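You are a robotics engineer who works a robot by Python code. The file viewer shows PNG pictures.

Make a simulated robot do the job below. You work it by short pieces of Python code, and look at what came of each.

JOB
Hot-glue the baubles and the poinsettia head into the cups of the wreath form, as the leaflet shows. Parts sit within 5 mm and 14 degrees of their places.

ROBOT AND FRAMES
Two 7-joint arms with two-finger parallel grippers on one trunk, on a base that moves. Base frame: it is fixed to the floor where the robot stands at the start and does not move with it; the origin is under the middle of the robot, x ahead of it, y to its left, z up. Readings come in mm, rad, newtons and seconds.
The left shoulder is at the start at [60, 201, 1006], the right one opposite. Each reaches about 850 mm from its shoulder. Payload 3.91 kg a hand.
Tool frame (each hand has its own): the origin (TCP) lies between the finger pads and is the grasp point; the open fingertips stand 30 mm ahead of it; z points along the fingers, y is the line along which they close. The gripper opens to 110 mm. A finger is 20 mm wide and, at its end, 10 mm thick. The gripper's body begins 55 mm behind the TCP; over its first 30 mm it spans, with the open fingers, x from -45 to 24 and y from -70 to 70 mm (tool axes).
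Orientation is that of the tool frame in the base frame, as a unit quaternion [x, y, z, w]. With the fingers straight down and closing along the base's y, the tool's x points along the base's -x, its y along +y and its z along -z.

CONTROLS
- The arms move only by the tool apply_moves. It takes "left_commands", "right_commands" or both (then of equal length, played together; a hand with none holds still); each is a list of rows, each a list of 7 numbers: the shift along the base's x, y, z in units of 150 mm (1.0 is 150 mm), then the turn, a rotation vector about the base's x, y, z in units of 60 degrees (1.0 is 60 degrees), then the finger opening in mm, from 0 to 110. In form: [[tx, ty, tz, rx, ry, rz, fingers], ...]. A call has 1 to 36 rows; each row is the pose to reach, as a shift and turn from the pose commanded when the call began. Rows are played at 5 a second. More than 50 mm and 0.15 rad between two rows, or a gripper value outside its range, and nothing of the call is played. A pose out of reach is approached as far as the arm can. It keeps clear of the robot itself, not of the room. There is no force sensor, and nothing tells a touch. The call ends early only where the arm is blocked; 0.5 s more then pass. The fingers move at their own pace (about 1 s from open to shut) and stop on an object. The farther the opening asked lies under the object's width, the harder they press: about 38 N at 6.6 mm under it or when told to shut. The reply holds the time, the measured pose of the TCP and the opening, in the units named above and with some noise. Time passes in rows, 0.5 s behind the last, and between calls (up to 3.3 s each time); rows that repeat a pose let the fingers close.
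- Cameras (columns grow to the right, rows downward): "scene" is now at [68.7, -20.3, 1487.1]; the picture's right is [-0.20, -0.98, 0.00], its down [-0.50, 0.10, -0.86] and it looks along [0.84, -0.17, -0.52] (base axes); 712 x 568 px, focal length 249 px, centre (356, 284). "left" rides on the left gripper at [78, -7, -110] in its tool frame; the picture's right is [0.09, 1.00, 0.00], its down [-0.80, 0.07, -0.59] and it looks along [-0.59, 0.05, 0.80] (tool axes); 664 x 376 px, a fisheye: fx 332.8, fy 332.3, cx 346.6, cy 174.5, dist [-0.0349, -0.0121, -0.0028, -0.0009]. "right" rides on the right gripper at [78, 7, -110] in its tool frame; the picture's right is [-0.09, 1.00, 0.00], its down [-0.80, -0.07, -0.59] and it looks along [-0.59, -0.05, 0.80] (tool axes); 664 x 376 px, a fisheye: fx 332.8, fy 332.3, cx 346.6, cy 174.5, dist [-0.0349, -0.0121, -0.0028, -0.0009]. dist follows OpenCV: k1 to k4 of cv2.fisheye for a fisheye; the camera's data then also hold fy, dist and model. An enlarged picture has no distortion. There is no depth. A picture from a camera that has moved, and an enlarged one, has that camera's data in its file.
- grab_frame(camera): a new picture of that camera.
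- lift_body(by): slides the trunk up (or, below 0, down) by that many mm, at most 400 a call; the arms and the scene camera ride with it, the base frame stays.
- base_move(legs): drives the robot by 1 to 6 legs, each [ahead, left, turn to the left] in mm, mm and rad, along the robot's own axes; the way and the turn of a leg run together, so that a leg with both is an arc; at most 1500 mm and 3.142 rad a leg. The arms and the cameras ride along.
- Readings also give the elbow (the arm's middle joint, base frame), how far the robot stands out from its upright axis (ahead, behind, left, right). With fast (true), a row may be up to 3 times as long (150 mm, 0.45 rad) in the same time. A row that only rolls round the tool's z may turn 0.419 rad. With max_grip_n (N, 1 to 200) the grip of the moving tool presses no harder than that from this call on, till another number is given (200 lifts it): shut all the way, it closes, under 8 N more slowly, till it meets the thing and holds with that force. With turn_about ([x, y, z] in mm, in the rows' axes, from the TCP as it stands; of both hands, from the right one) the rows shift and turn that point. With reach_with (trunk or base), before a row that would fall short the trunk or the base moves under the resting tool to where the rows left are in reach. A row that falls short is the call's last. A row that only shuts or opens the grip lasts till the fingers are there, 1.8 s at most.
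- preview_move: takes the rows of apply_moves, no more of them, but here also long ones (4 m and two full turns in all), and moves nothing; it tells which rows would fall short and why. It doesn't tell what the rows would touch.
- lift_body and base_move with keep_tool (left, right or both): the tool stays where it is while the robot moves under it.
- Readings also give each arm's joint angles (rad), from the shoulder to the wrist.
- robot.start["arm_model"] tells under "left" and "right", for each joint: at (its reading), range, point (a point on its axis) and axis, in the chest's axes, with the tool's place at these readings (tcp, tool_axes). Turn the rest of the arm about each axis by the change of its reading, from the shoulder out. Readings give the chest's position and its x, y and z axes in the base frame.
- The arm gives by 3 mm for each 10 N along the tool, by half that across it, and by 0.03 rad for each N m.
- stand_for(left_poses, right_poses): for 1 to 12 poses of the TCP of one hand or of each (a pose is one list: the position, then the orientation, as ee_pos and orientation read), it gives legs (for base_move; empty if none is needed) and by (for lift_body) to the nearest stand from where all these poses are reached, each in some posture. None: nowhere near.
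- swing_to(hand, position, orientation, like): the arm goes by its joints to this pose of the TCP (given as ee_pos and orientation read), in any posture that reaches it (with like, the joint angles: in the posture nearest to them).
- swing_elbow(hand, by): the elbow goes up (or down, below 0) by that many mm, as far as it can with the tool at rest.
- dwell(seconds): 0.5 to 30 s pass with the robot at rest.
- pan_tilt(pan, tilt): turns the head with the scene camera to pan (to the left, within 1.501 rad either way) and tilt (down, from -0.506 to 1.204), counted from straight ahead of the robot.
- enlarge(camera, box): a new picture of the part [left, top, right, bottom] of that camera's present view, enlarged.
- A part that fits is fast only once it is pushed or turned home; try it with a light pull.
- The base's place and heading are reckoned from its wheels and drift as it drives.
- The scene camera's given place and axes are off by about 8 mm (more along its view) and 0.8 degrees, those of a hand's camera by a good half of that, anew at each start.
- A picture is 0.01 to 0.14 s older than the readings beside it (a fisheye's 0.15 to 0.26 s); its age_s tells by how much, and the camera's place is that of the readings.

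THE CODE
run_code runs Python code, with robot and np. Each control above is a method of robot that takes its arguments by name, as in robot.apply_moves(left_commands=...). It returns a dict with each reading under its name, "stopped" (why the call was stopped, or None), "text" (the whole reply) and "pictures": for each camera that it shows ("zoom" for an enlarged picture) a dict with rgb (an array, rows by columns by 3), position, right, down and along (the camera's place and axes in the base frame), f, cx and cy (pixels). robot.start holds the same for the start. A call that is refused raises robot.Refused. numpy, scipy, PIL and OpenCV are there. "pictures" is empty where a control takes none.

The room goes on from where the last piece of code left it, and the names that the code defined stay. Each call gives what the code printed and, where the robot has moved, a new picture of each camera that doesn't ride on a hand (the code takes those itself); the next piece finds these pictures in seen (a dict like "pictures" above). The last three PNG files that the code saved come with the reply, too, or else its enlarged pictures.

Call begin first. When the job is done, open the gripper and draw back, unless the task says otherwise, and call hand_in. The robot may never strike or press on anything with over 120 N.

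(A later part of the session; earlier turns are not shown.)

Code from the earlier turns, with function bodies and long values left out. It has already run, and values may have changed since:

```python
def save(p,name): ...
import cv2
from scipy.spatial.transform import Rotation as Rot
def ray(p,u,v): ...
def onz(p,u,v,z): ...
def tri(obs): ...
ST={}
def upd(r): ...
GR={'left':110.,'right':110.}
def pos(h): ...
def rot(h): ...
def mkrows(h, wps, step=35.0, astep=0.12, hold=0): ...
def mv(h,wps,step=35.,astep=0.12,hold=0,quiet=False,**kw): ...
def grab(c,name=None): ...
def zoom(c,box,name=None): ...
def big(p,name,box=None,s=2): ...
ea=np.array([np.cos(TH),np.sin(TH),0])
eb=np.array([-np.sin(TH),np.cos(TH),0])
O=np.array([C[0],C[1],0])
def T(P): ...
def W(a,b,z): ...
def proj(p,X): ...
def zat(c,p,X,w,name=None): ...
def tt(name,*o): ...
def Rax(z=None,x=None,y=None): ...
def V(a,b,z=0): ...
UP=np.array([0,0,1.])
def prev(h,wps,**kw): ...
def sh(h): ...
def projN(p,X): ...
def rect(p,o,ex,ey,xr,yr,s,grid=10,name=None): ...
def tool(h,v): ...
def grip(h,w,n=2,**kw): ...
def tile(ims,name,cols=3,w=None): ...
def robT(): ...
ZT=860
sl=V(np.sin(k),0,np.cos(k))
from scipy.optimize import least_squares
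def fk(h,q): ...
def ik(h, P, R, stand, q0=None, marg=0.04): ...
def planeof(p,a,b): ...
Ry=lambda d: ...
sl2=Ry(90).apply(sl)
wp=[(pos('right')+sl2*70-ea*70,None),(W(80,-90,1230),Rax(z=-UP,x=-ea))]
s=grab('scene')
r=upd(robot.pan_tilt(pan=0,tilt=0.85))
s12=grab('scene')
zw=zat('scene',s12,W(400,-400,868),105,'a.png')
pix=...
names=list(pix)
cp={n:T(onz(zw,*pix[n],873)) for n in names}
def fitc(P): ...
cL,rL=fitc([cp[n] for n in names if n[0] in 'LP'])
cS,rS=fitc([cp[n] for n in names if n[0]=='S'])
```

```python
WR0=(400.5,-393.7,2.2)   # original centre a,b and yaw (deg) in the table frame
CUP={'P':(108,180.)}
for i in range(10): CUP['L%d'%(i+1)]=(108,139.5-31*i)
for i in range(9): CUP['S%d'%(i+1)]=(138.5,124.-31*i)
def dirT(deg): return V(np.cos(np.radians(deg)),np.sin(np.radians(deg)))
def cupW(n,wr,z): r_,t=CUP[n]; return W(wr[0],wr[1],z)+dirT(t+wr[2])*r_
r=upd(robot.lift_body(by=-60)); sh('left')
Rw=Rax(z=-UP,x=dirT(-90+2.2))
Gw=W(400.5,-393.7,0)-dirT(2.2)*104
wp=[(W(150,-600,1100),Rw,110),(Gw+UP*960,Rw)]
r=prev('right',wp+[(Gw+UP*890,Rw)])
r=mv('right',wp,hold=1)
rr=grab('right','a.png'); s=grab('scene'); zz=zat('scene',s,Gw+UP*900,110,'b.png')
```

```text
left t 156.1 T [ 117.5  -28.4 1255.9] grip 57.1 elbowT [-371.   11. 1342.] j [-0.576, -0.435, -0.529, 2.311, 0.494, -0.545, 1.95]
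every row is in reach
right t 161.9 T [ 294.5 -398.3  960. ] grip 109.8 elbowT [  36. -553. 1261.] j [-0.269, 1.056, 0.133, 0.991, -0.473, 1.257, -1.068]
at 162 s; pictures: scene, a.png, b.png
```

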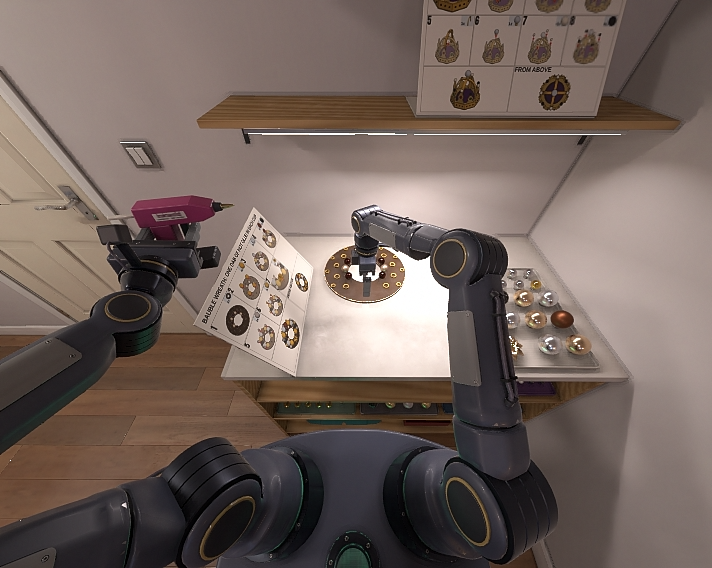

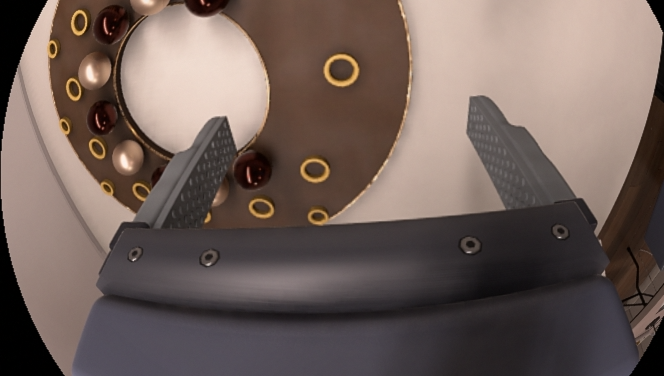

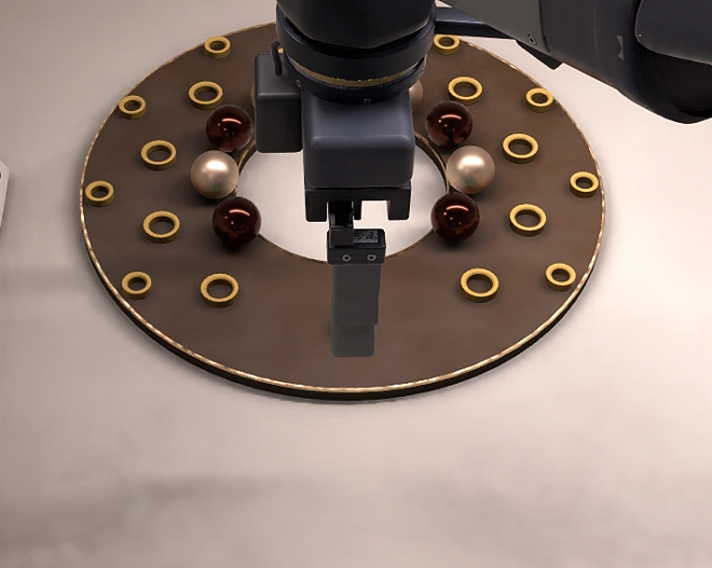

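```python
print('P by hand cam',T(onz(rr,341,70,873)).round(1),'model',T(cupW('P',WR0,873)).round(1))
X,e=tri([(rr,315,169),(zz,219,288)]);print('L1',T(X).round(1),e,T(cupW('L1',WR0,873)).round(1))
r=mv('right',[(Gw+UP*910,Rw)],step=15,hold=1)
rr2=grab('right','a.png')
def shift(h,d,n=1,hold=0,**kw):
    rows=[list(np.array(d,float)*(i+1)/n/150)+[0,0,0,float(GR[h])] for i in range(n)]
    rows+=[rows[-1]]*hold
    return upd(robot.apply_moves(**{h+'_commands':rows},**kw))
z0=pos('right')[2]; zc=z0
shift('right',[0,0,-8],2);zc-=8
for i in range(9):
    shift('right',[0,0,-2],1,1);zc-=2
    print(round(zc,1),pos('right')[2],end=' | ')
    if pos('right')[2]-zc>1.8: break
sh('right')
s=grab('scene'); zz=zat('scene',s,Gw+UP*880,70,'b.png')
```

```text
P by hand cam [ 299.5 -413.5  873. ] model [ 292.6 -397.8  873. ]
L1 [ 326.8 -327.2  857.6] [2.3, 2.3] [ 315.7 -326.8  873. ]
right t 163.1 T [ 298.2 -398.9  909.1] grip 109.8 elbowT [  49. -547. 1237.] j [-0.237, 1.131, 0.122, 1.005, -0.483, 1.159, -1.068]
899.1 899.9 | 897.1 899.3 | right t 164.9 T [ 297.3 -398.5  899.3] grip 109.8 elbowT [  55. -550. 1232.] j [-0.234, 1.143, 0.119, 1.018, -0.487, 1.134, -1.063]
at 165 s; pictures: scene, a.png, b.png
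```

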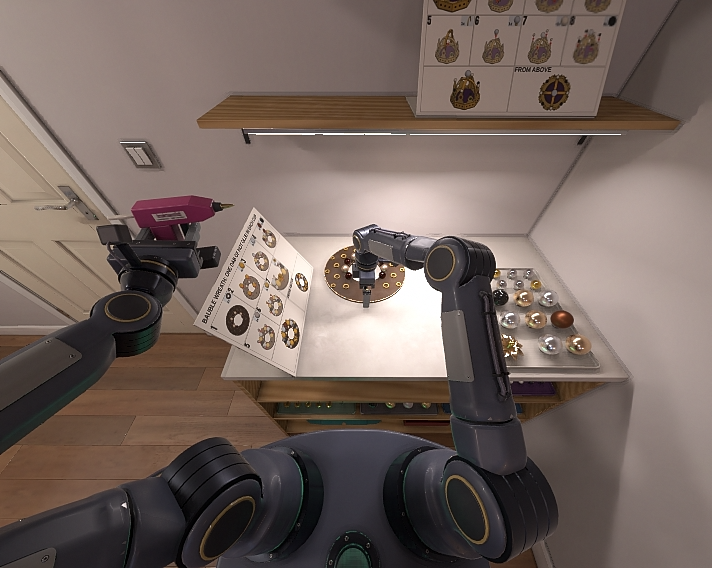

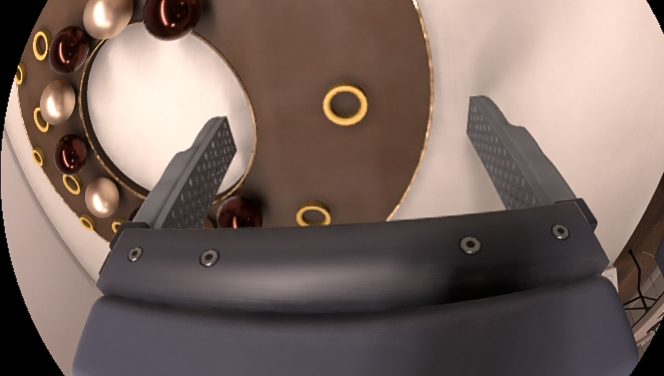

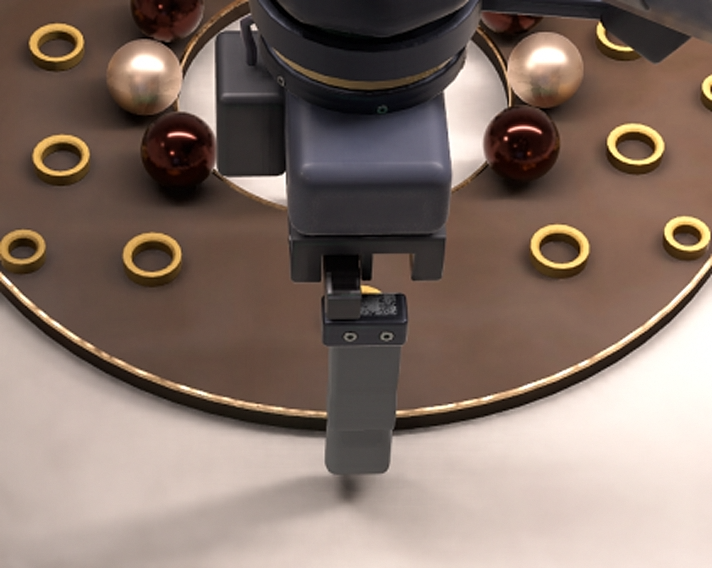

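```python
def ringfind(p,X,ro,ri,hh=4.5,rad=20,s=4):
    half=rad+ro+5
    im=rect(p,X,-eb,ea,(-half,half),(-half,half),s,grid=0).astype(np.float32)
    Y=np.clip(im[...,1]-im[...,2],0,None)
    d=X-p['position']; d=d/abs(d[2]); off=np.array([d@(-eb),-(d@ea)])  # apparent shift (px axes) per mm below the plane is -off
    n=int((ro+5)*s); yy,xx=np.mgrid[-n:n+1,-n:n+1]/s
    def ann(cx,cy):
        r_=np.hypot(xx-cx,yy-cy); return np.clip((ro-r_)*2+.5,0,1)*np.clip((r_-ri)*2+.5,0,1)
    t=np.zeros_like(xx)
    for k_ in np.linspace(0,hh,6): t=np.maximum(t,0.5*ann(*(-off*k_)))
    t=np.maximum(t,ann(0,0)).astype(np.float32)
    m=cv2.matchTemplate(Y,t,cv2.TM_CCOEFF_NORMED); _,mx,_,(i,j)=cv2.minMaxLoc(m)
    if i in(0,m.shape[1]-1) or j in(0,m.shape[0]-1): return None,0
    di=0.5*(m[j,i-1]-m[j,i+1])/(m[j,i-1]-2*m[j,i]+m[j,i+1]); dj=0.5*(m[j-1,i]-m[j+1,i])/(m[j-1,i]-2*m[j,i]+m[j+1,i])
    x=-half+(i+di+n)/s; y=half-(j+dj+n)/s
    return X+x*(-eb)+y*ea,mx
def cupR(n): return (8,5) if n[0]=='S' else (10,7)
def detect(p,wr,z,rad=18,thr=0.8,only=None):
    out={};H,Wd=p['rgb'].shape[:2]
    for n in (only or CUP):
        X=cupW(n,wr,z); 
        if (X-p['position'])@p['along']<20: continue
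        u,v=proj(p,X)
        if not(8<u<Wd-8 and 8<v<H-8): continue
        Q,sc=ringfind(p,X,*cupR(n),rad=rad)
        if sc>thr: out[n]=(proj(p,Q),sc,Q)
    return out
shift('right',[0,0,60],3)
CAL=[]
def tiltR(yaw,tx=0,ty=0): # yaw: direction of tool x in table degrees; then turn about tool x and y
    return Rax(z=-UP,x=dirT(yaw))*Rot.from_euler('xy',[tx,ty],degrees=True)
poses=[((300,-400,1000),(-88,0,0)),((310,-470,1010),(-88,0,20)),((330,-420,960),(-130,0,15)),((340,-400,1010),(-180,0,25)),((320,-380,960),(-180,0,10)),((300,-380,1020),(-225,0,20)),((300,-380,970),(-270,0,10)),((310,-400,1000),(-270,-20,10))]
for P_,o_ in poses:
    wp=[(W(*P_),tiltR(*o_))]
    rows,_=mkrows('right',wp,1e3,1.); t=robot.preview_move(right_commands=rows)['text']
    if 'every row' not in t: print('skip',P_,t[:100]); continue
    mv('right',wp,hold=3,quiet=True)
    p=grab('right'); CAL.append((p,pos('right'),rot('right')))
    d=detect(p,(405,-397,2.2),866,rad=20); print(P_,o_,{k:round(v[1],2) for k,v in d.items()})
tile([c[0] for c in CAL],'a.png',3,w=440)
```

```text
(300, -400, 1000) (-88, 0, 0) {'P': 0.84, 'L1': 0.83, 'L2': 0.84, 'L5': 0.84, 'L6': 0.83, 'L7': 0.81, 'S1': 0.85, 'S2': 0.86, 'S4': 0.87, 'S5': 0.87, 'S6': 0.87}
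(310, -470, 1010) (-88, 0, 20) {'P': 0.85, 'L6': 0.84, 'L7': 0.86, 'L8': 0.85, 'L9': 0.85, 'L10': 0.85, 'S5': 0.85, 'S6': 0.89, 'S7': 0.89, 'S8': 0.89, 'S9': 0.89}
(330, -420, 960) (-130, 0, 15) {'L1': 0.8, 'L8': 0.81, 'L9': 0.81, 'S7': 0.87, 'S8': 0.85, 'S9': 0.86}
skip (340, -400, 1010) right hand would fall short: row 1 (row 1: joint 4 at its end (1 is at the shoulder); short by 48.0 
(320, -380, 960) (-180, 0, 10) {'S9': 0.86}
(300, -380, 1020) (-225, 0, 20) {'P': 0.82, 'L1': 0.82, 'L10': 0.85, 'S1': 0.87, 'S2': 0.84, 'S3': 0.84}
(300, -380, 970) (-270, 0, 10) {'P': 0.82}
(310, -400, 1000) (-270, -20, 10) {'P': 0.86, 'L9': 0.83, 'L10': 0.86}
at 179 s; pictures: scene, a.png
```

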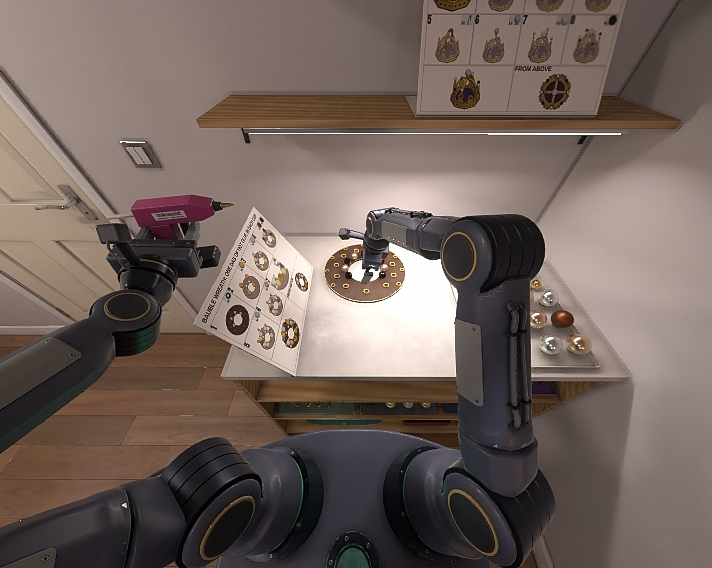

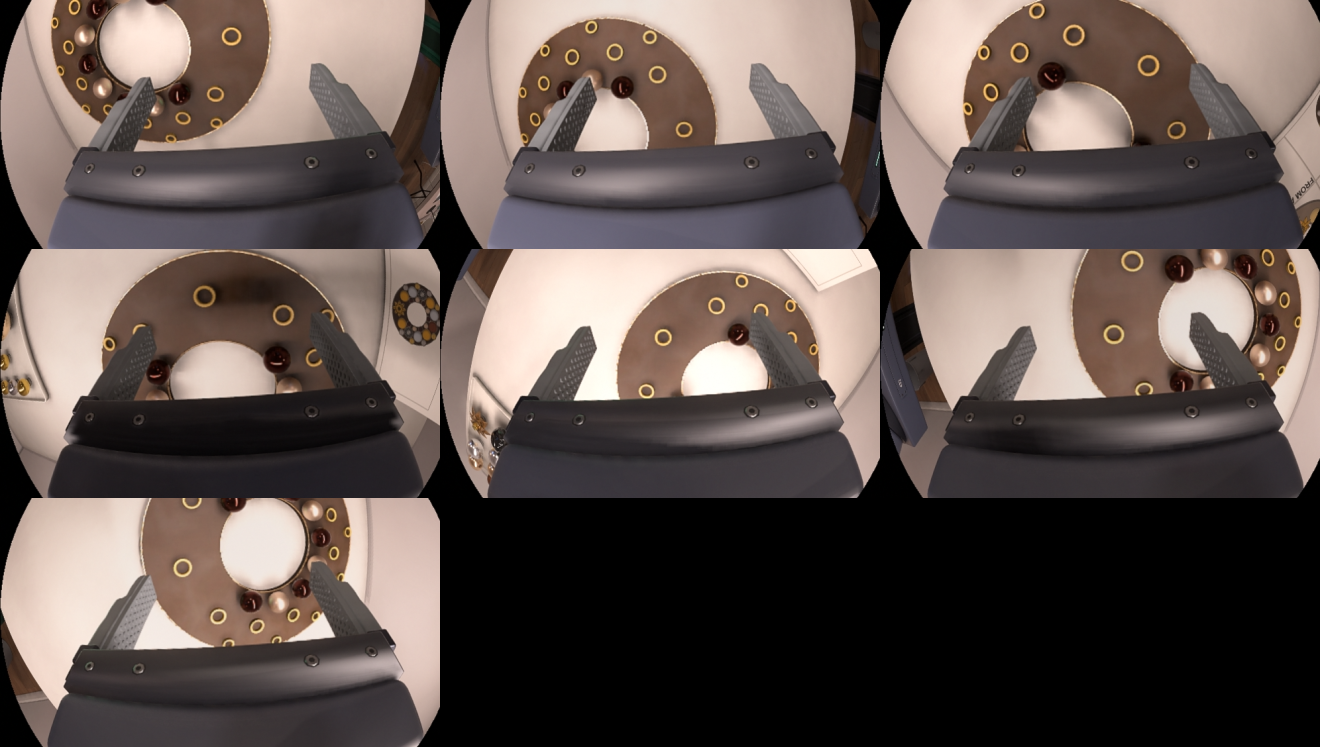

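```python
def fix(p,c):
    # c: 3 shifts (camera axes), 3 rotations (camera axes)
    M=np.array([p['right'],p['down'],p['along']],float).T
    U,_,Vt=np.linalg.svd(M);M=U@Vt
    M2=M@Rot.from_rotvec(c[3:6]).as_matrix()
    q=dict(p);q['position']=np.array(p['position'])+M@c[:3];q['right'],q['down'],q['along']=M2.T
    return q
def cupS(n,w): r_,t=CUP[n]; return W(w[0],w[1],w[3])+dirT(t+w[2])*r_*w[4]
cR=np.zeros(6); w=np.array([405,-397,2.2,864,1.])
for it in range(3):
    obs=[(c[0],{k:v[0] for k,v in detect(fix(c[0],cR),w[:3],w[3],rad=18 if it==0 else 8,thr=0.72).items()}) for c in CAL]
    def f(x):
        res=[]
        for p,d in obs:
            q=fix(p,x[:6])
            for n,uv in d.items(): res+=list(proj(q,cupS(n,x[6:]))-uv)
        return np.r_[res,x[:3]/10,x[3:6]/0.03]
    s_=least_squares(f,np.r_[cR,w],loss='soft_l1',x_scale=[1,1,1,.003,.003,.003,1,1,.3,1,.005]); cR=s_.x[:6]; w=s_.x[6:]
    print(cR[:3].round(2),np.degrees(cR[3:]).round(2),w.round(3),'rms',np.sqrt(np.mean(s_.fun[:-6]**2)).round(2),len(s_.fun))
print('sd',np.sqrt(np.diag(np.linalg.inv(s_.jac.T@s_.jac))).round(3))
for p,d in obs:
    q=fix(p,cR); e=np.array([T(onz(q,*uv,w[3]))-T(cupS(n,w)) for n,uv in d.items()]); print(len(d),e.mean(0)[:2].round(1),e.std(0)[:2].round(1))
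```

```text
[ 1.12  3.   10.63] [-0.47 -0.63  0.58] [ 409.69  -400.613    1.599  873.421    1.013] rms 1.19 86
[ 1.63  2.55 11.07] [-0.59 -0.79  0.67] [ 409.486 -400.774    1.52   874.039    1.011] rms 0.54 122
[ 1.63  2.55 11.07] [-0.59 -0.79  0.67] [ 409.484 -400.775    1.52   874.036    1.011] rms 0.54 122
sd [0.602 0.957 0.912 0.003 0.002 0.003 0.485 0.309 0.168 1.336 0.005]
11 [0.1 0.3] [0.3 0.3]
11 [ 0.3 -0.2] [0.5 0.3]
8 [-0.6  0.1] [0.2 0.2]
4 [0.2 0.2] [0.2 0.2]
6 [-0.4 -0.2] [0.1 0. ]
9 [1.1 0.2] [0.4 0.4]
9 [-0.7 -0.3] [0.3 0.5]
at 179 s; pictures: none, as the robot has not moved
```

```python
p,P_,R_=CAL[0]
for v in [(10,-55,30),(10,55,30),(-10,-55,30),(-10,55,30)]: print(v,proj(p,P_+R_.apply(v)).round(),proj(fix(p,cR),P_+R_.apply(v)).round())
for n in CUP: CUP[n]=(109.2 if n[0]!='S' else 140.0,CUP[n][1])
WR0=tuple(w[:3]); ZC=874.; w[4]=1
mv('right',[(W(150,-650,1100),Rw)])
SC=[zw]
for pan,tilt in [(0.5,0.6),(-0.5,0.9),(0,1.15),(0,0.4)]:
    upd(robot.pan_tilt(pan=pan,tilt=tilt)); s=grab('scene'); SC.append(zat('scene',s,W(409,-400,870),125))
upd(robot.pan_tilt(pan=0,tilt=0.85))
cS=np.zeros(6)
for it in range(2):
    obsS=[(p,{k:v[0] for k,v in detect(fix(p,cS),WR0,ZC,rad=18 if it==0 else 8,thr=0.72).items()}) for p in SC]
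    def f(x):
        res=[]
        for p,d in obsS:
            q=fix(p,x[:6])
            for n,uv in d.items(): res+=list(proj(q,cupW(n,WR0,ZC))-uv)
        return np.r_[res,x[:3]/10,x[3:6]/0.03]
    s_=least_squares(f,cS,loss='soft_l1',x_scale=[1,1,1,.003,.003,.003]); cS=s_.x
    print(cS[:3].round(2),np.degrees(cS[3:]).round(2),'rms',np.sqrt(np.mean(s_.fun[:-6]**2)).round(2),len(s_.fun))
for p,d in obsS:
    q=fix(p,cS); e=np.array([T(onz(q,*uv,ZC))-T(cupW(n,WR0,ZC)) for n,uv in d.items()]); print(len(d),e.mean(0)[:2].round(1),e.std(0)[:2].round(1))
big(CAL[0][0],'a.png',box=(130,70,600,250),s=2.5)
```

```text
(10, -55, 30) [237. 126.] [230. 116.]
(10, 55, 30) [461. 110.] [469.  95.]
(-10, -55, 30) [246. 160.] [241. 152.]
(-10, 55, 30) [457. 145.] [466. 133.]
right t 183.9 T [ 186.7 -590.1 1078.3] grip 109.8 elbowT [  12. -356. 1110.] j [-0.67, 1.702, -2.423, 1.592, 1.491, 2.005, 3.009]
[  1.49  -3.95 -11.12] [0.18 0.35 0.07] rms 1.58 138
[  2.42  -3.82 -11.1 ] [0.19 0.3  0.08] rms 1.53 150
20 [ 0.4 -0.7] [1.1 1. ]
15 [ 0.3 -0.1] [1.2 0.8]
11 [ 0.  -0.3] [0.6 0.4]
12 [-0.5 -0.3] [0.8 0.6]
14 [-0.1  1.6] [0.9 0.6]
at 191 s; pictures: scene, a.png
```

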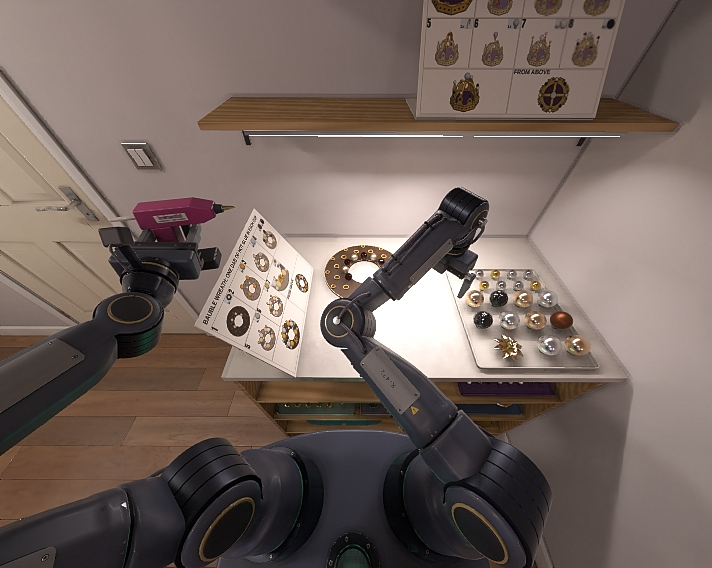

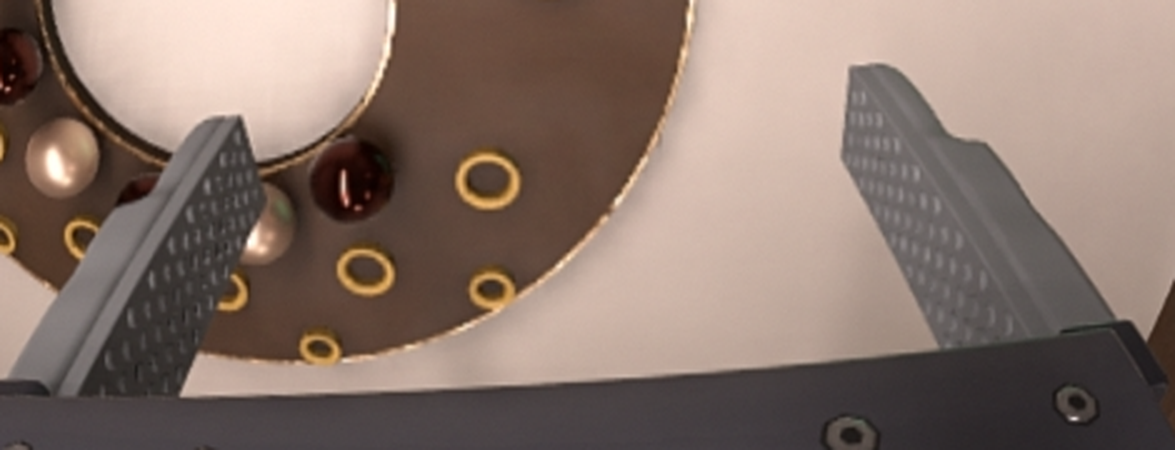

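```python
def yawof(h): x=rot(h).apply([1,0,0]); return np.degrees(np.arctan2(x@eb,x@ea))
print(yawof('right'),T(O+rot('right').apply([0,0,1])).round(2))
r=mv('right',[(W(170,-590,1110),tiltR(40)),(W(150,-590,1110),tiltR(90))]); 
r=mv('right',[(W(150,-590,1110),tiltR(180))]); 
```

```text
-46.89743575092803 [ 0.11 -0.09 -0.99]
right t 195.8 T [ 150.3 -589.1 1109.4] grip 109.8 elbowT [ -96. -398. 1327.] j [-1.016, 1.028, -1.78, 1.569, 0.744, 1.531, 0.897]
right t 199.1 T [ 150.1 -591.2 1108.6] grip 109.8 elbowT [-134. -478. 1383.] j [-1.037, 0.721, -1.454, 1.567, 0.387, 1.351, -0.38]
at 199 s; pictures: scene
```

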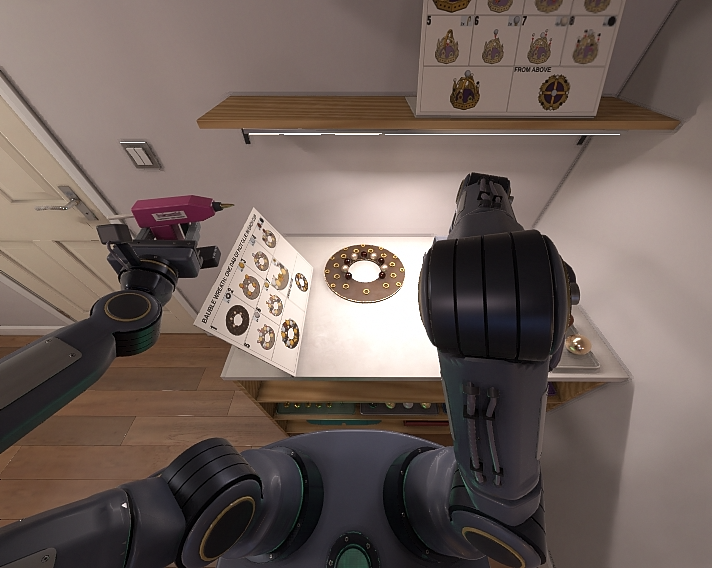

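```python
r=upd(robot.swing_to(hand='right',position=list(W(150,-590,1110)),orientation=list(tiltR(180).as_quat()),like=[0.3,0.4,0.2,1.5,-0.35,1.3,0.0]));sh('right')
Rw=tiltR(-90+WR0[2]);Gw=W(WR0[0],WR0[1],0)-dirT(WR0[2])*105
r=mv('right',[(Gw+UP*960,Rw,110)],hold=1)
r=mv('right',[(Gw+UP*900,Rw,110)],step=15,hold=1)
zc=900; 
for i in range(6):
    shift('right',[0,0,-2],1,2);zc-=2
    print(round(zc,1),pos('right')[2],end=' | ')
s=grab('scene'); zz=zat('scene',s,Gw+UP*880,60,'b.png');rr=grab('right','a.png')
```

```text
right t 202.4 T [ 150.9 -590.5 1110.5] grip 109.8 elbowT [-140. -678. 1382.] j [0.005, 0.309, 0.19, 1.562, -0.41, 1.361, 0.293]
right t 206.3 T [ 302.7 -404.1  959.8] grip 109.8 elbowT [  54. -584. 1233.] j [-0.127, 1.103, 0.435, 0.949, -0.73, 1.344, -0.976]
right t 207.5 T [ 305.  -402.8  899.6] grip 109.8 elbowT [  65. -580. 1205.] j [-0.096, 1.194, 0.428, 0.965, -0.784, 1.251, -0.953]
898 898.5 | 896 896.9 | 894 895.3 | 892 892.9 | 890 890.4 | 888 890.3 |
at 212 s; pictures: scene, b.png, a.png
```

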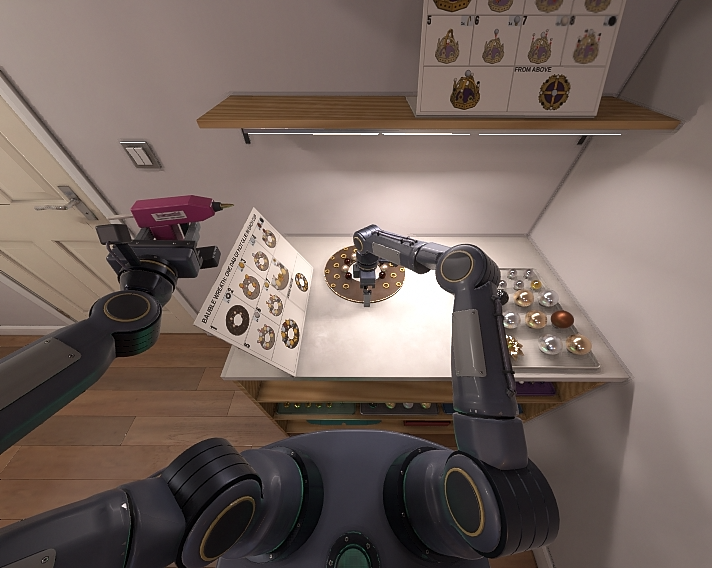

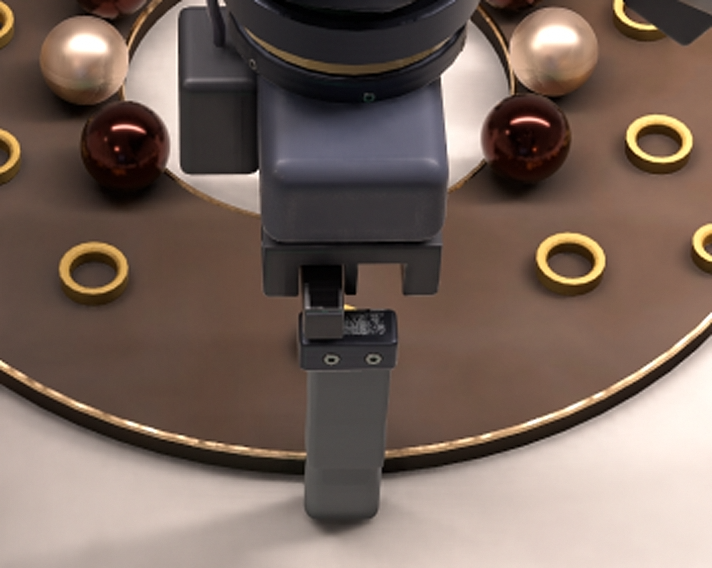

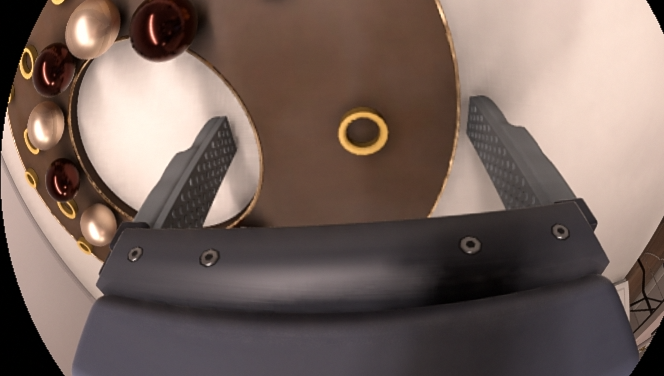

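```python
shift('right',UP*4-ea*3,2,1)
print(grip('right',0,3,max_grip_n=25)); sh('right')
s=grab('scene'); z0=zat('scene',s,W(400,-400,870),130)
shift('right',-ea*12,4,2); sh('right')
z1=zat('scene',s,W(400,-400,870),130); tile([z0,z1],'a.png',2,w=600)
```

```text
91.6
right t 214.4 T [ 302.8 -403.1  892.5] grip 91.6 elbowT [  67. -582. 1204.] j [-0.091, 1.199, 0.422, 0.986, -0.784, 1.229, -0.946]
right t 215.7 T [ 290.  -404.   891.5] grip 91.5 elbowT [  64. -587. 1214.] j [-0.087, 1.168, 0.417, 1.061, -0.785, 1.197, -0.909]
at 216 s; pictures: scene, a.png
```

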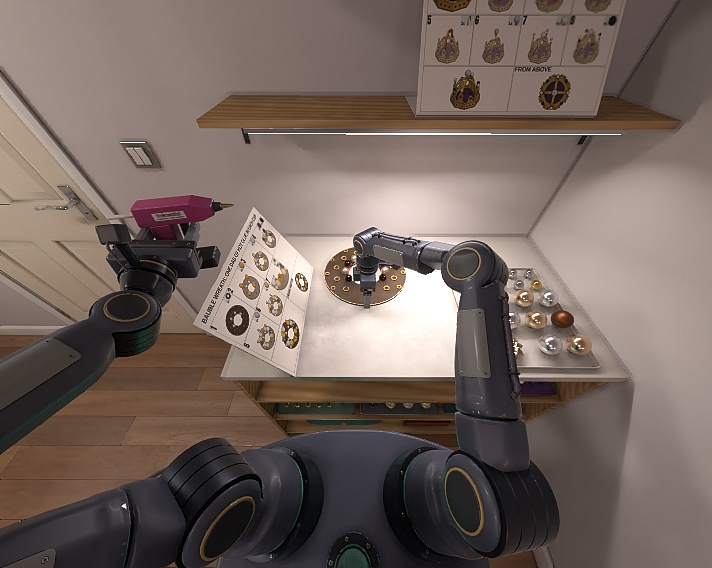

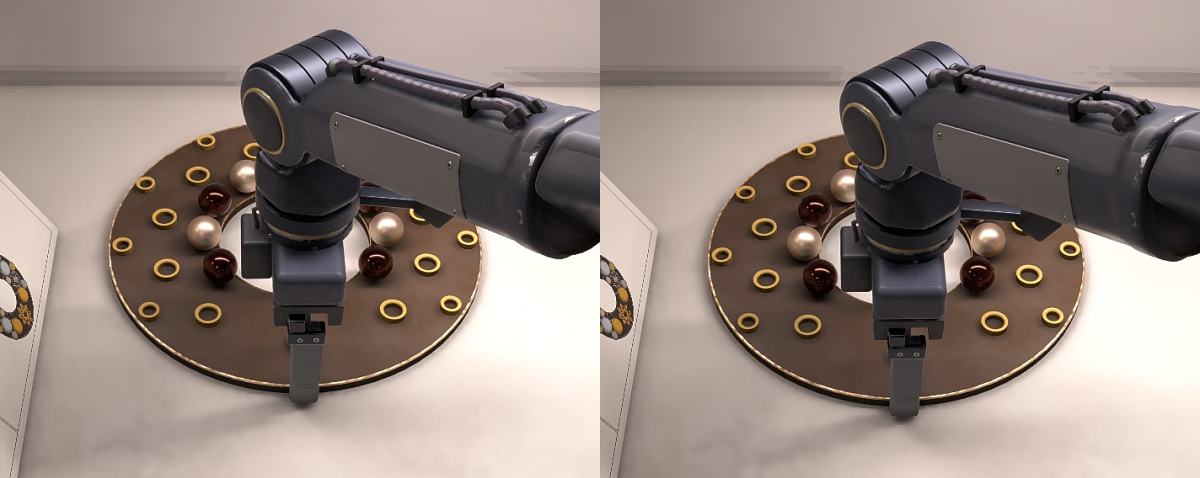

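```python
q=fix(s12,cS);print('tray',[T(onz(q,*uv,868)).round() for uv in [(443,280),(470,376),(586,376),(532,280)]],'table',[T(onz(q,*uv,860)).round() for uv in [(229,384),(613,386),(522,245)]])
r=mv('right',[(W(150,-480,892),tiltR(-90)),(W(58,-520,892),None)],step=12,hold=1)
print(grip('right',110,3))
r=mv('right',[(pos('right')+UP*80,None),(W(0,-800,1100),tiltR(-150))],step=25)
s=grab('scene'); z1=zat('scene',s,W(160,-520,870),150,'a.png')
```

```text
tray [array([ 417., -717.,  868.]), array([  31., -710.,  868.]), array([   34., -1056.,   868.]), array([  420., -1073.,   868.])] table [array([  4.,  -0., 860.]), array([    8., -1125.,   860.]), array([  647., -1136.,   860.])]
right t 220.8 T [  57.4 -518.8  891.5] grip 91.5 elbowT [ -58. -687. 1334.] j [0.131, 0.588, 0.356, 2.157, -0.901, 0.714, -0.606]
109.5
right t 226.1 T [   1.6 -799.7 1096.7] grip 109.5 elbowT [-266. -671. 1401.] j [0.627, -0.079, 0.093, 1.794, -0.3, 1.253, -0.983]
at 226 s; pictures: scene, a.png
```

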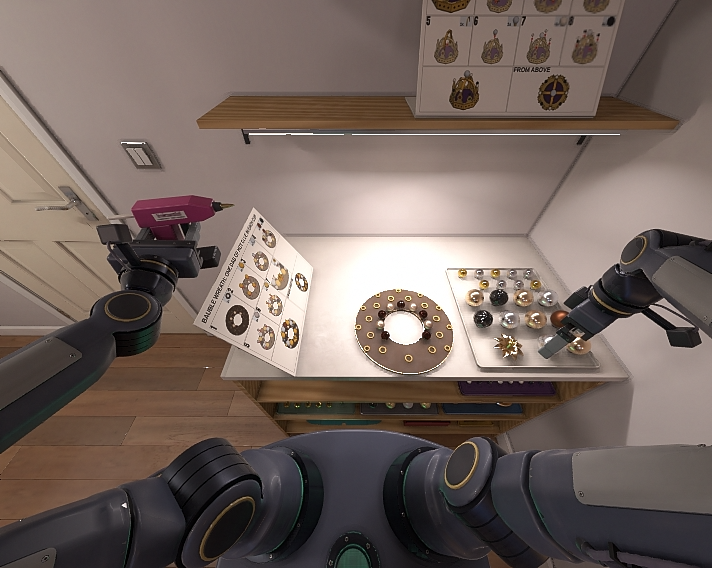

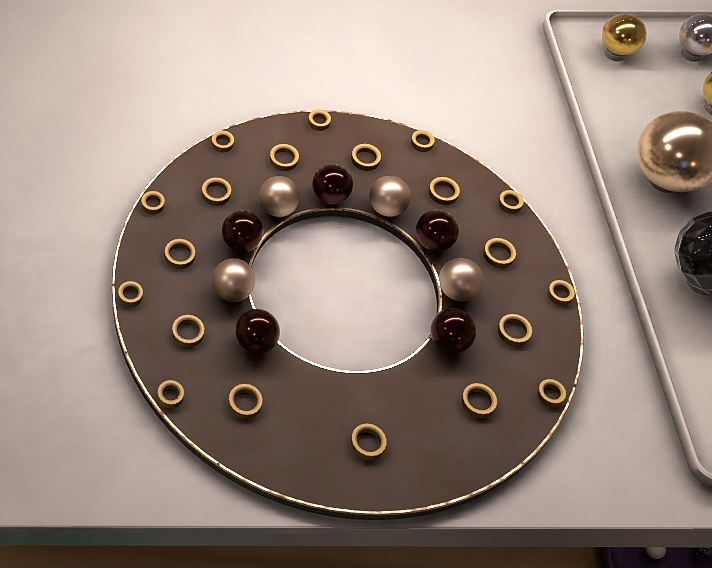

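```python
r=mv('right',[(W(-20,-680,1120),tiltR(-180))])
r=upd(robot.base_move(legs=[[2,-215,-0.012]]));print(robT(),ST['chest position']);sh('left');sh('right')
r=upd(robot.pan_tilt(pan=-0.2,tilt=0.9))
s13=grab('scene')
```

```text
right t 228.2 T [ -22.3 -679.7 1122.7] grip 109.5 elbowT [-324. -633. 1403.] j [0.606, -0.276, 0.4, 1.998, -0.248, 1.333, -0.145]
(array([-304.4, -582.8]), np.float64(-0.002)) [501.4, -578.2, 1078.6]
left t 230.0 T [ 127.3 -246.3 1257. ] grip 57.1 elbowT [-362. -205. 1342.] j [-0.574, -0.435, -0.527, 2.313, 0.496, -0.545, 1.95]
right t 230.0 T [ -19.2 -895.7 1122.7] grip 109.5 elbowT [-323. -846. 1402.] j [0.606, -0.276, 0.401, 1.998, -0.248, 1.332, -0.143]
at 231 s; pictures: scene
```

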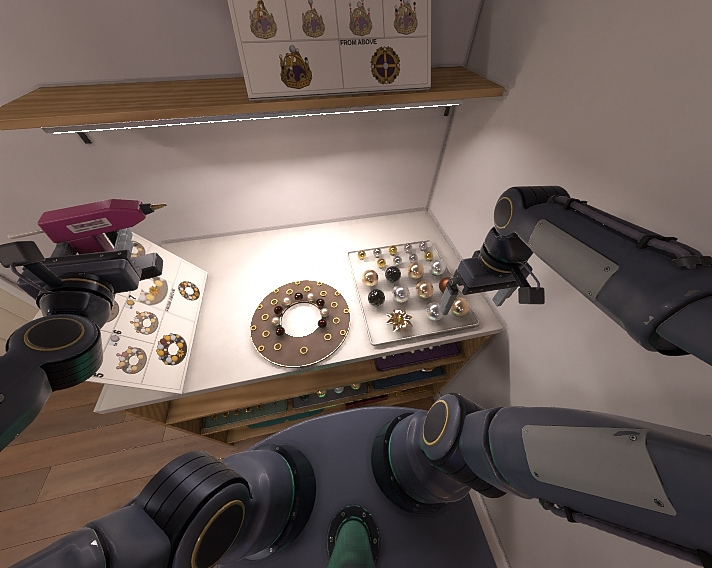

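```python
r=mv('right',[(W(-110,-960,1130),tiltR(-180))])
def sgrab(X,w_,name=None):
    s=grab('scene'); return fix(zat('scene',s,X,w_,name),cS)
tA=sgrab(W(215,-890,890),135,'a.png')
wA=sgrab(W(160,-520,870),125,'b.png')
def fitwr(pics,wr,rad=15,thr=0.7,verbose=True):
    for it in range(2):
        ds=[(p,detect(p,wr,ZC,rad=rad if it==0 else 5,thr=thr)) for p in pics]
        def f(x): return np.concatenate([(cupW(n,x,ZC)-v[2])[:2] for p,d in ds for n,v in d.items()])
        s_=least_squares(f,wr,loss='soft_l1',f_scale=0.7); wr=s_.x
    if verbose: print('wreath',np.round(wr,2),'n',len(s_.fun)//2,'rms',np.sqrt(np.mean(s_.fun**2)).round(2))
    return wr
WR=fitwr([wA],(162,-520,0))
```

```text
right t 232.4 T [-108.2 -960.6 1131. ] grip 109.5 elbowT [-372. -799. 1391.] j [0.632, -0.485, 0.061, 2.044, -0.265, 1.391, -0.552]
wreath [ 167.68 -517.15    0.63] n 20 rms 0.64
at 232 s; pictures: scene, a.png, b.png
```

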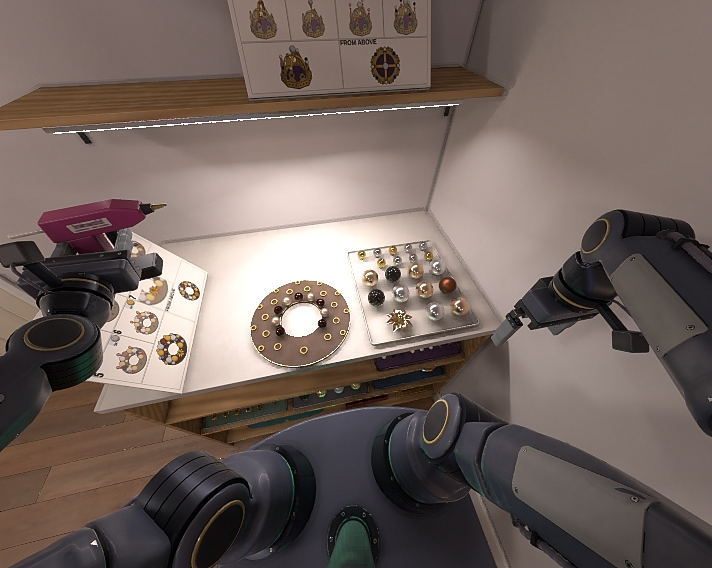

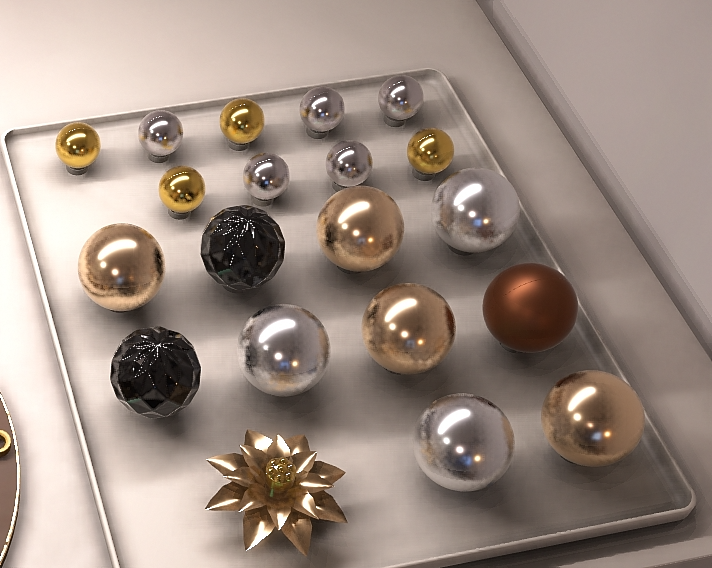

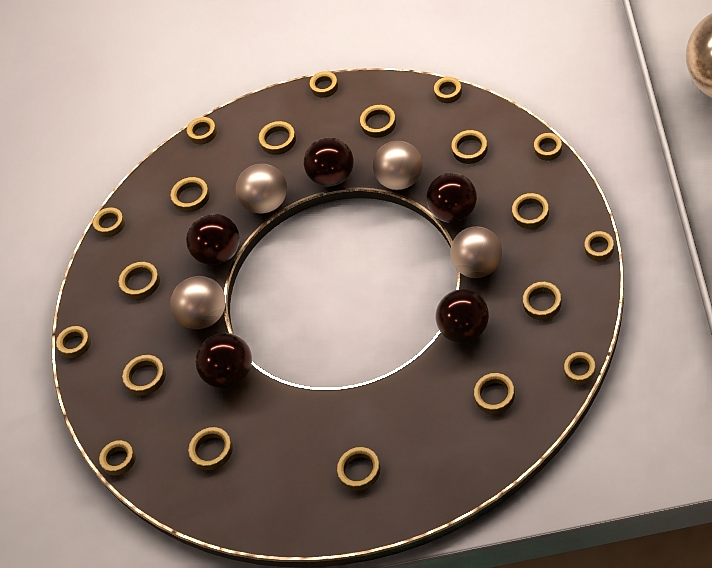

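```python
bp={'g1':(121,267,43),'k1':(242,248,42),'g2':(360,228,43),'s1':(475,210,43),'k2':(155,371,45),'s2':(283,349,46),'g3':(408,328,46),'c1':(530,307,46),'s3':(464,442,49),'g4':(593,418,50),
'y1':(78,145,22),'w1':(160,132,22),'y2':(241,120,22),'w2':(321,108,22),'w3':(400,97,22),'y3':(182,189,23),'w4':(266,176,23),'w5':(349,163,23),'y4':(430,150,23)}
B={}
for n,(u,v,r_) in bp.items():
    X=onz(tA,u,v,893 if r_>30 else 883); d=(X-tA['position'])@tA['along']; B[n]=[X,r_*d/tA['f']]
    print(n,T(X).round(1),round(B[n][1],1))
print('P',T(onz(tA,280,470,910)).round())
def rgrab(name=None): return fix(grab('right',name),cR)
TV=[]
for P_,o_ in [((150,-880,1060),(-180,0,15)),((270,-850,1040),(-180,0,20)),((300,-870,1010),(-180,0,40))]:
    wp=[(W(*P_),tiltR(*o_))]
    rows,_=mkrows('right',wp,1e3,1.); t=robot.preview_move(right_commands=rows)['text']
    if 'every row' not in t: print('skip',P_,t[:100]); continue
    mv('right',wp,hold=3); TV.append(rgrab())
tile(TV,'a.png',2)
```

```text
g1 [ 263.2 -758.2  893. ] 27.6
k1 [ 263.3 -839.2  893. ] 27.3
g2 [ 264.6 -920.5  893. ] 28.3
s1 [  264.6 -1001.4   893. ] 28.7
k2 [ 179.4 -759.   893. ] 27.2
s2 [ 179.8 -839.9  893. ] 28.1
g3 [ 179.9 -920.9  893. ] 28.5
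c1 [  180.3 -1002.2   893. ] 28.9
s3 [  94.7 -922.1  893. ] 28.4
g4 [   95.2 -1003.1   893. ] 29.4
y1 [ 386.7 -757.3  883. ] 15.5
w1 [ 387.9 -817.4  883. ] 15.7
y2 [ 388.3 -877.6  883. ] 15.8
w2 [ 388.8 -938.1  883. ] 15.9
w3 [ 388.5 -998.6  883. ] 16.1
y3 [ 330.9 -818.1  883. ] 15.8
w4 [ 331.3 -878.4  883. ] 15.9
w5 [ 331.9 -939.   883. ] 16.1
y4 [ 332.7 -999.4  883. ] 16.2
P [  89. -806.  910.]
right t 235.6 T [ 149.2 -879.1 1060. ] grip 109.5 elbowT [ -94. -940. 1338.] j [0.37, 0.496, 0.452, 1.438, -0.527, 1.573, 0.197]
right t 237.2 T [ 271.4 -851.4 1038.9] grip 109.5 elbowT [  29. -889. 1247.] j [0.148, 0.955, 0.375, 0.737, -0.609, 1.868, 0.131]
skip (300, -870, 1010) right hand would fall short: row 1 (row 1: joint 6 at its end (1 is at the shoulder); short by 31.0
at 237 s; pictures: scene, a.png
```

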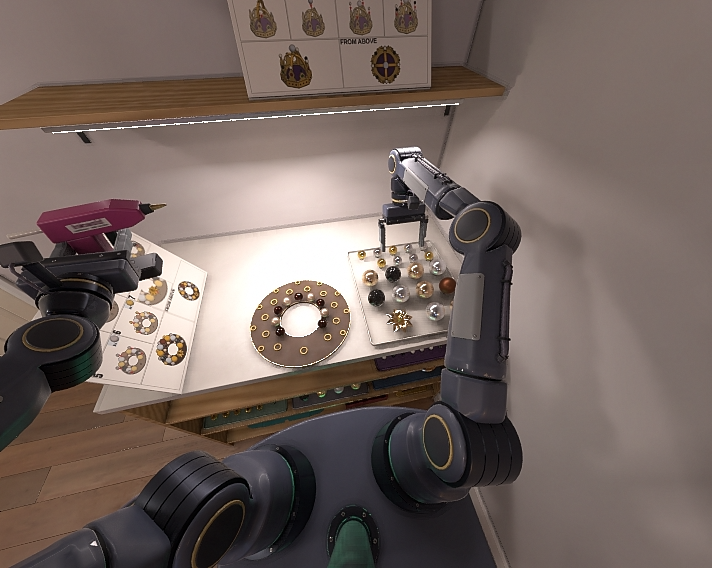

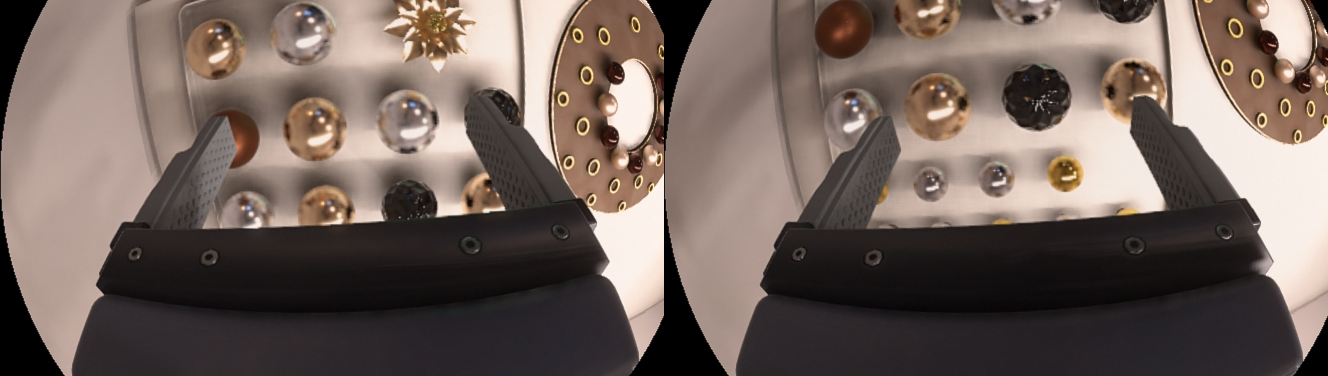

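```python
from scipy.ndimage import map_coordinates,gaussian_filter1d
def edges(p,X,R,band=3.,N=72,mask=None):
    o=p['position'];d=X-o;D=np.linalg.norm(d);d/=D
    e1=np.cross(d,p['down']);e1/=np.linalg.norm(e1);e2=np.cross(d,e1)
    th=np.linspace(0,2*np.pi,N,endpoint=False);rr=np.arange(R-band-1,R+band+1,0.15)
    al=np.arcsin(rr/D)
    dirs=np.cos(al)[None,:,None]*d+np.sin(al)[None,:,None]*(np.cos(th)[:,None,None]*e1+np.sin(th)[:,None,None]*e2)
    u,v=projN(p,o+dirs*D);H,Wd=p['rgb'].shape[:2]
    im=p['rgb'].astype(float);pr=np.stack([map_coordinates(im[...,c],[v,u],order=1) for c in range(3)],-1)
    g=np.linalg.norm(gaussian_filter1d(pr,2.,axis=1,order=1),axis=2);g[:,:7]=0;g[:,-7:]=0
    j=g.argmax(1);i=np.arange(N);ok=(u[i,j]>2)&(u[i,j]<Wd-3)&(v[i,j]>2)&(v[i,j]<H-3)&(g[i,j]>0.5)&(j>7)&(j<len(rr)-8)
    if mask is not None: ok&=mask(u[i,j],v[i,j])
    return dirs[i,j][ok]
def fitsph(pics,X,R,fixR=False,fixz=False,band=4.,masks=None):
    X=np.array(X,float);X0=X.copy();R0=R
    for b in (band,band*0.6,1.5,1.2):
        E=[(p['position'],edges(p,X,R,b,mask=None if masks is None else masks[k])) for k,p in enumerate(pics)]
        def f(x):
            res=[np.linalg.norm(np.cross(x[:3]-o,e),axis=1)-x[3] for o,e in E if len(e)]
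            return np.r_[np.concatenate(res),(x[3]-R0)*(50 if fixR else 0.05),(x[2]-X0[2])*(50 if fixz else 0.02)]
        s_=least_squares(f,np.r_[X,R],loss='cauchy',f_scale=0.3);X=s_.x[:3];R=s_.x[3]
    return X,R,(np.abs(s_.fun[:-2])<0.5).sum()
for n,views in [('s3',[0]),('g4',[0]),('s2',[0]),('g3',[0]),('k1',[1]),('g2',[1]),('c1',[1]),('y3',[1]),('w4',[1]),('w5',[1])]:
    X,R,k_=fitsph([tA]+[TV[v] for v in views],B[n][0],27.5 if B[n][1]>20 else 15.3)
    print(n,T(X).round(1),round(R,1),k_)
```

```text
s3 [  92.9 -919.3  897. ] 28.0 71
g4 [   93.3 -1000.1   897. ] 28.1 74
s2 [ 176.5 -839.5  899.7] 25.6 60
g3 [ 180.3 -920.9  892.6] 28.2 71
k1 [ 262.1 -838.4  895.4] 27.2 72
g2 [ 262.8 -919.   895.1] 28.1 79
c1 [  179.2 -1000.7   894.4] 27.9 85
y3 [ 328.1 -816.6  886.5] 15.8 82
w4 [ 330.  -877.4  884.8] 16.0 76
w5 [ 329.3 -937.2  885.8] 15.9 85
at 237 s; pictures: none, as the robot has not moved
```

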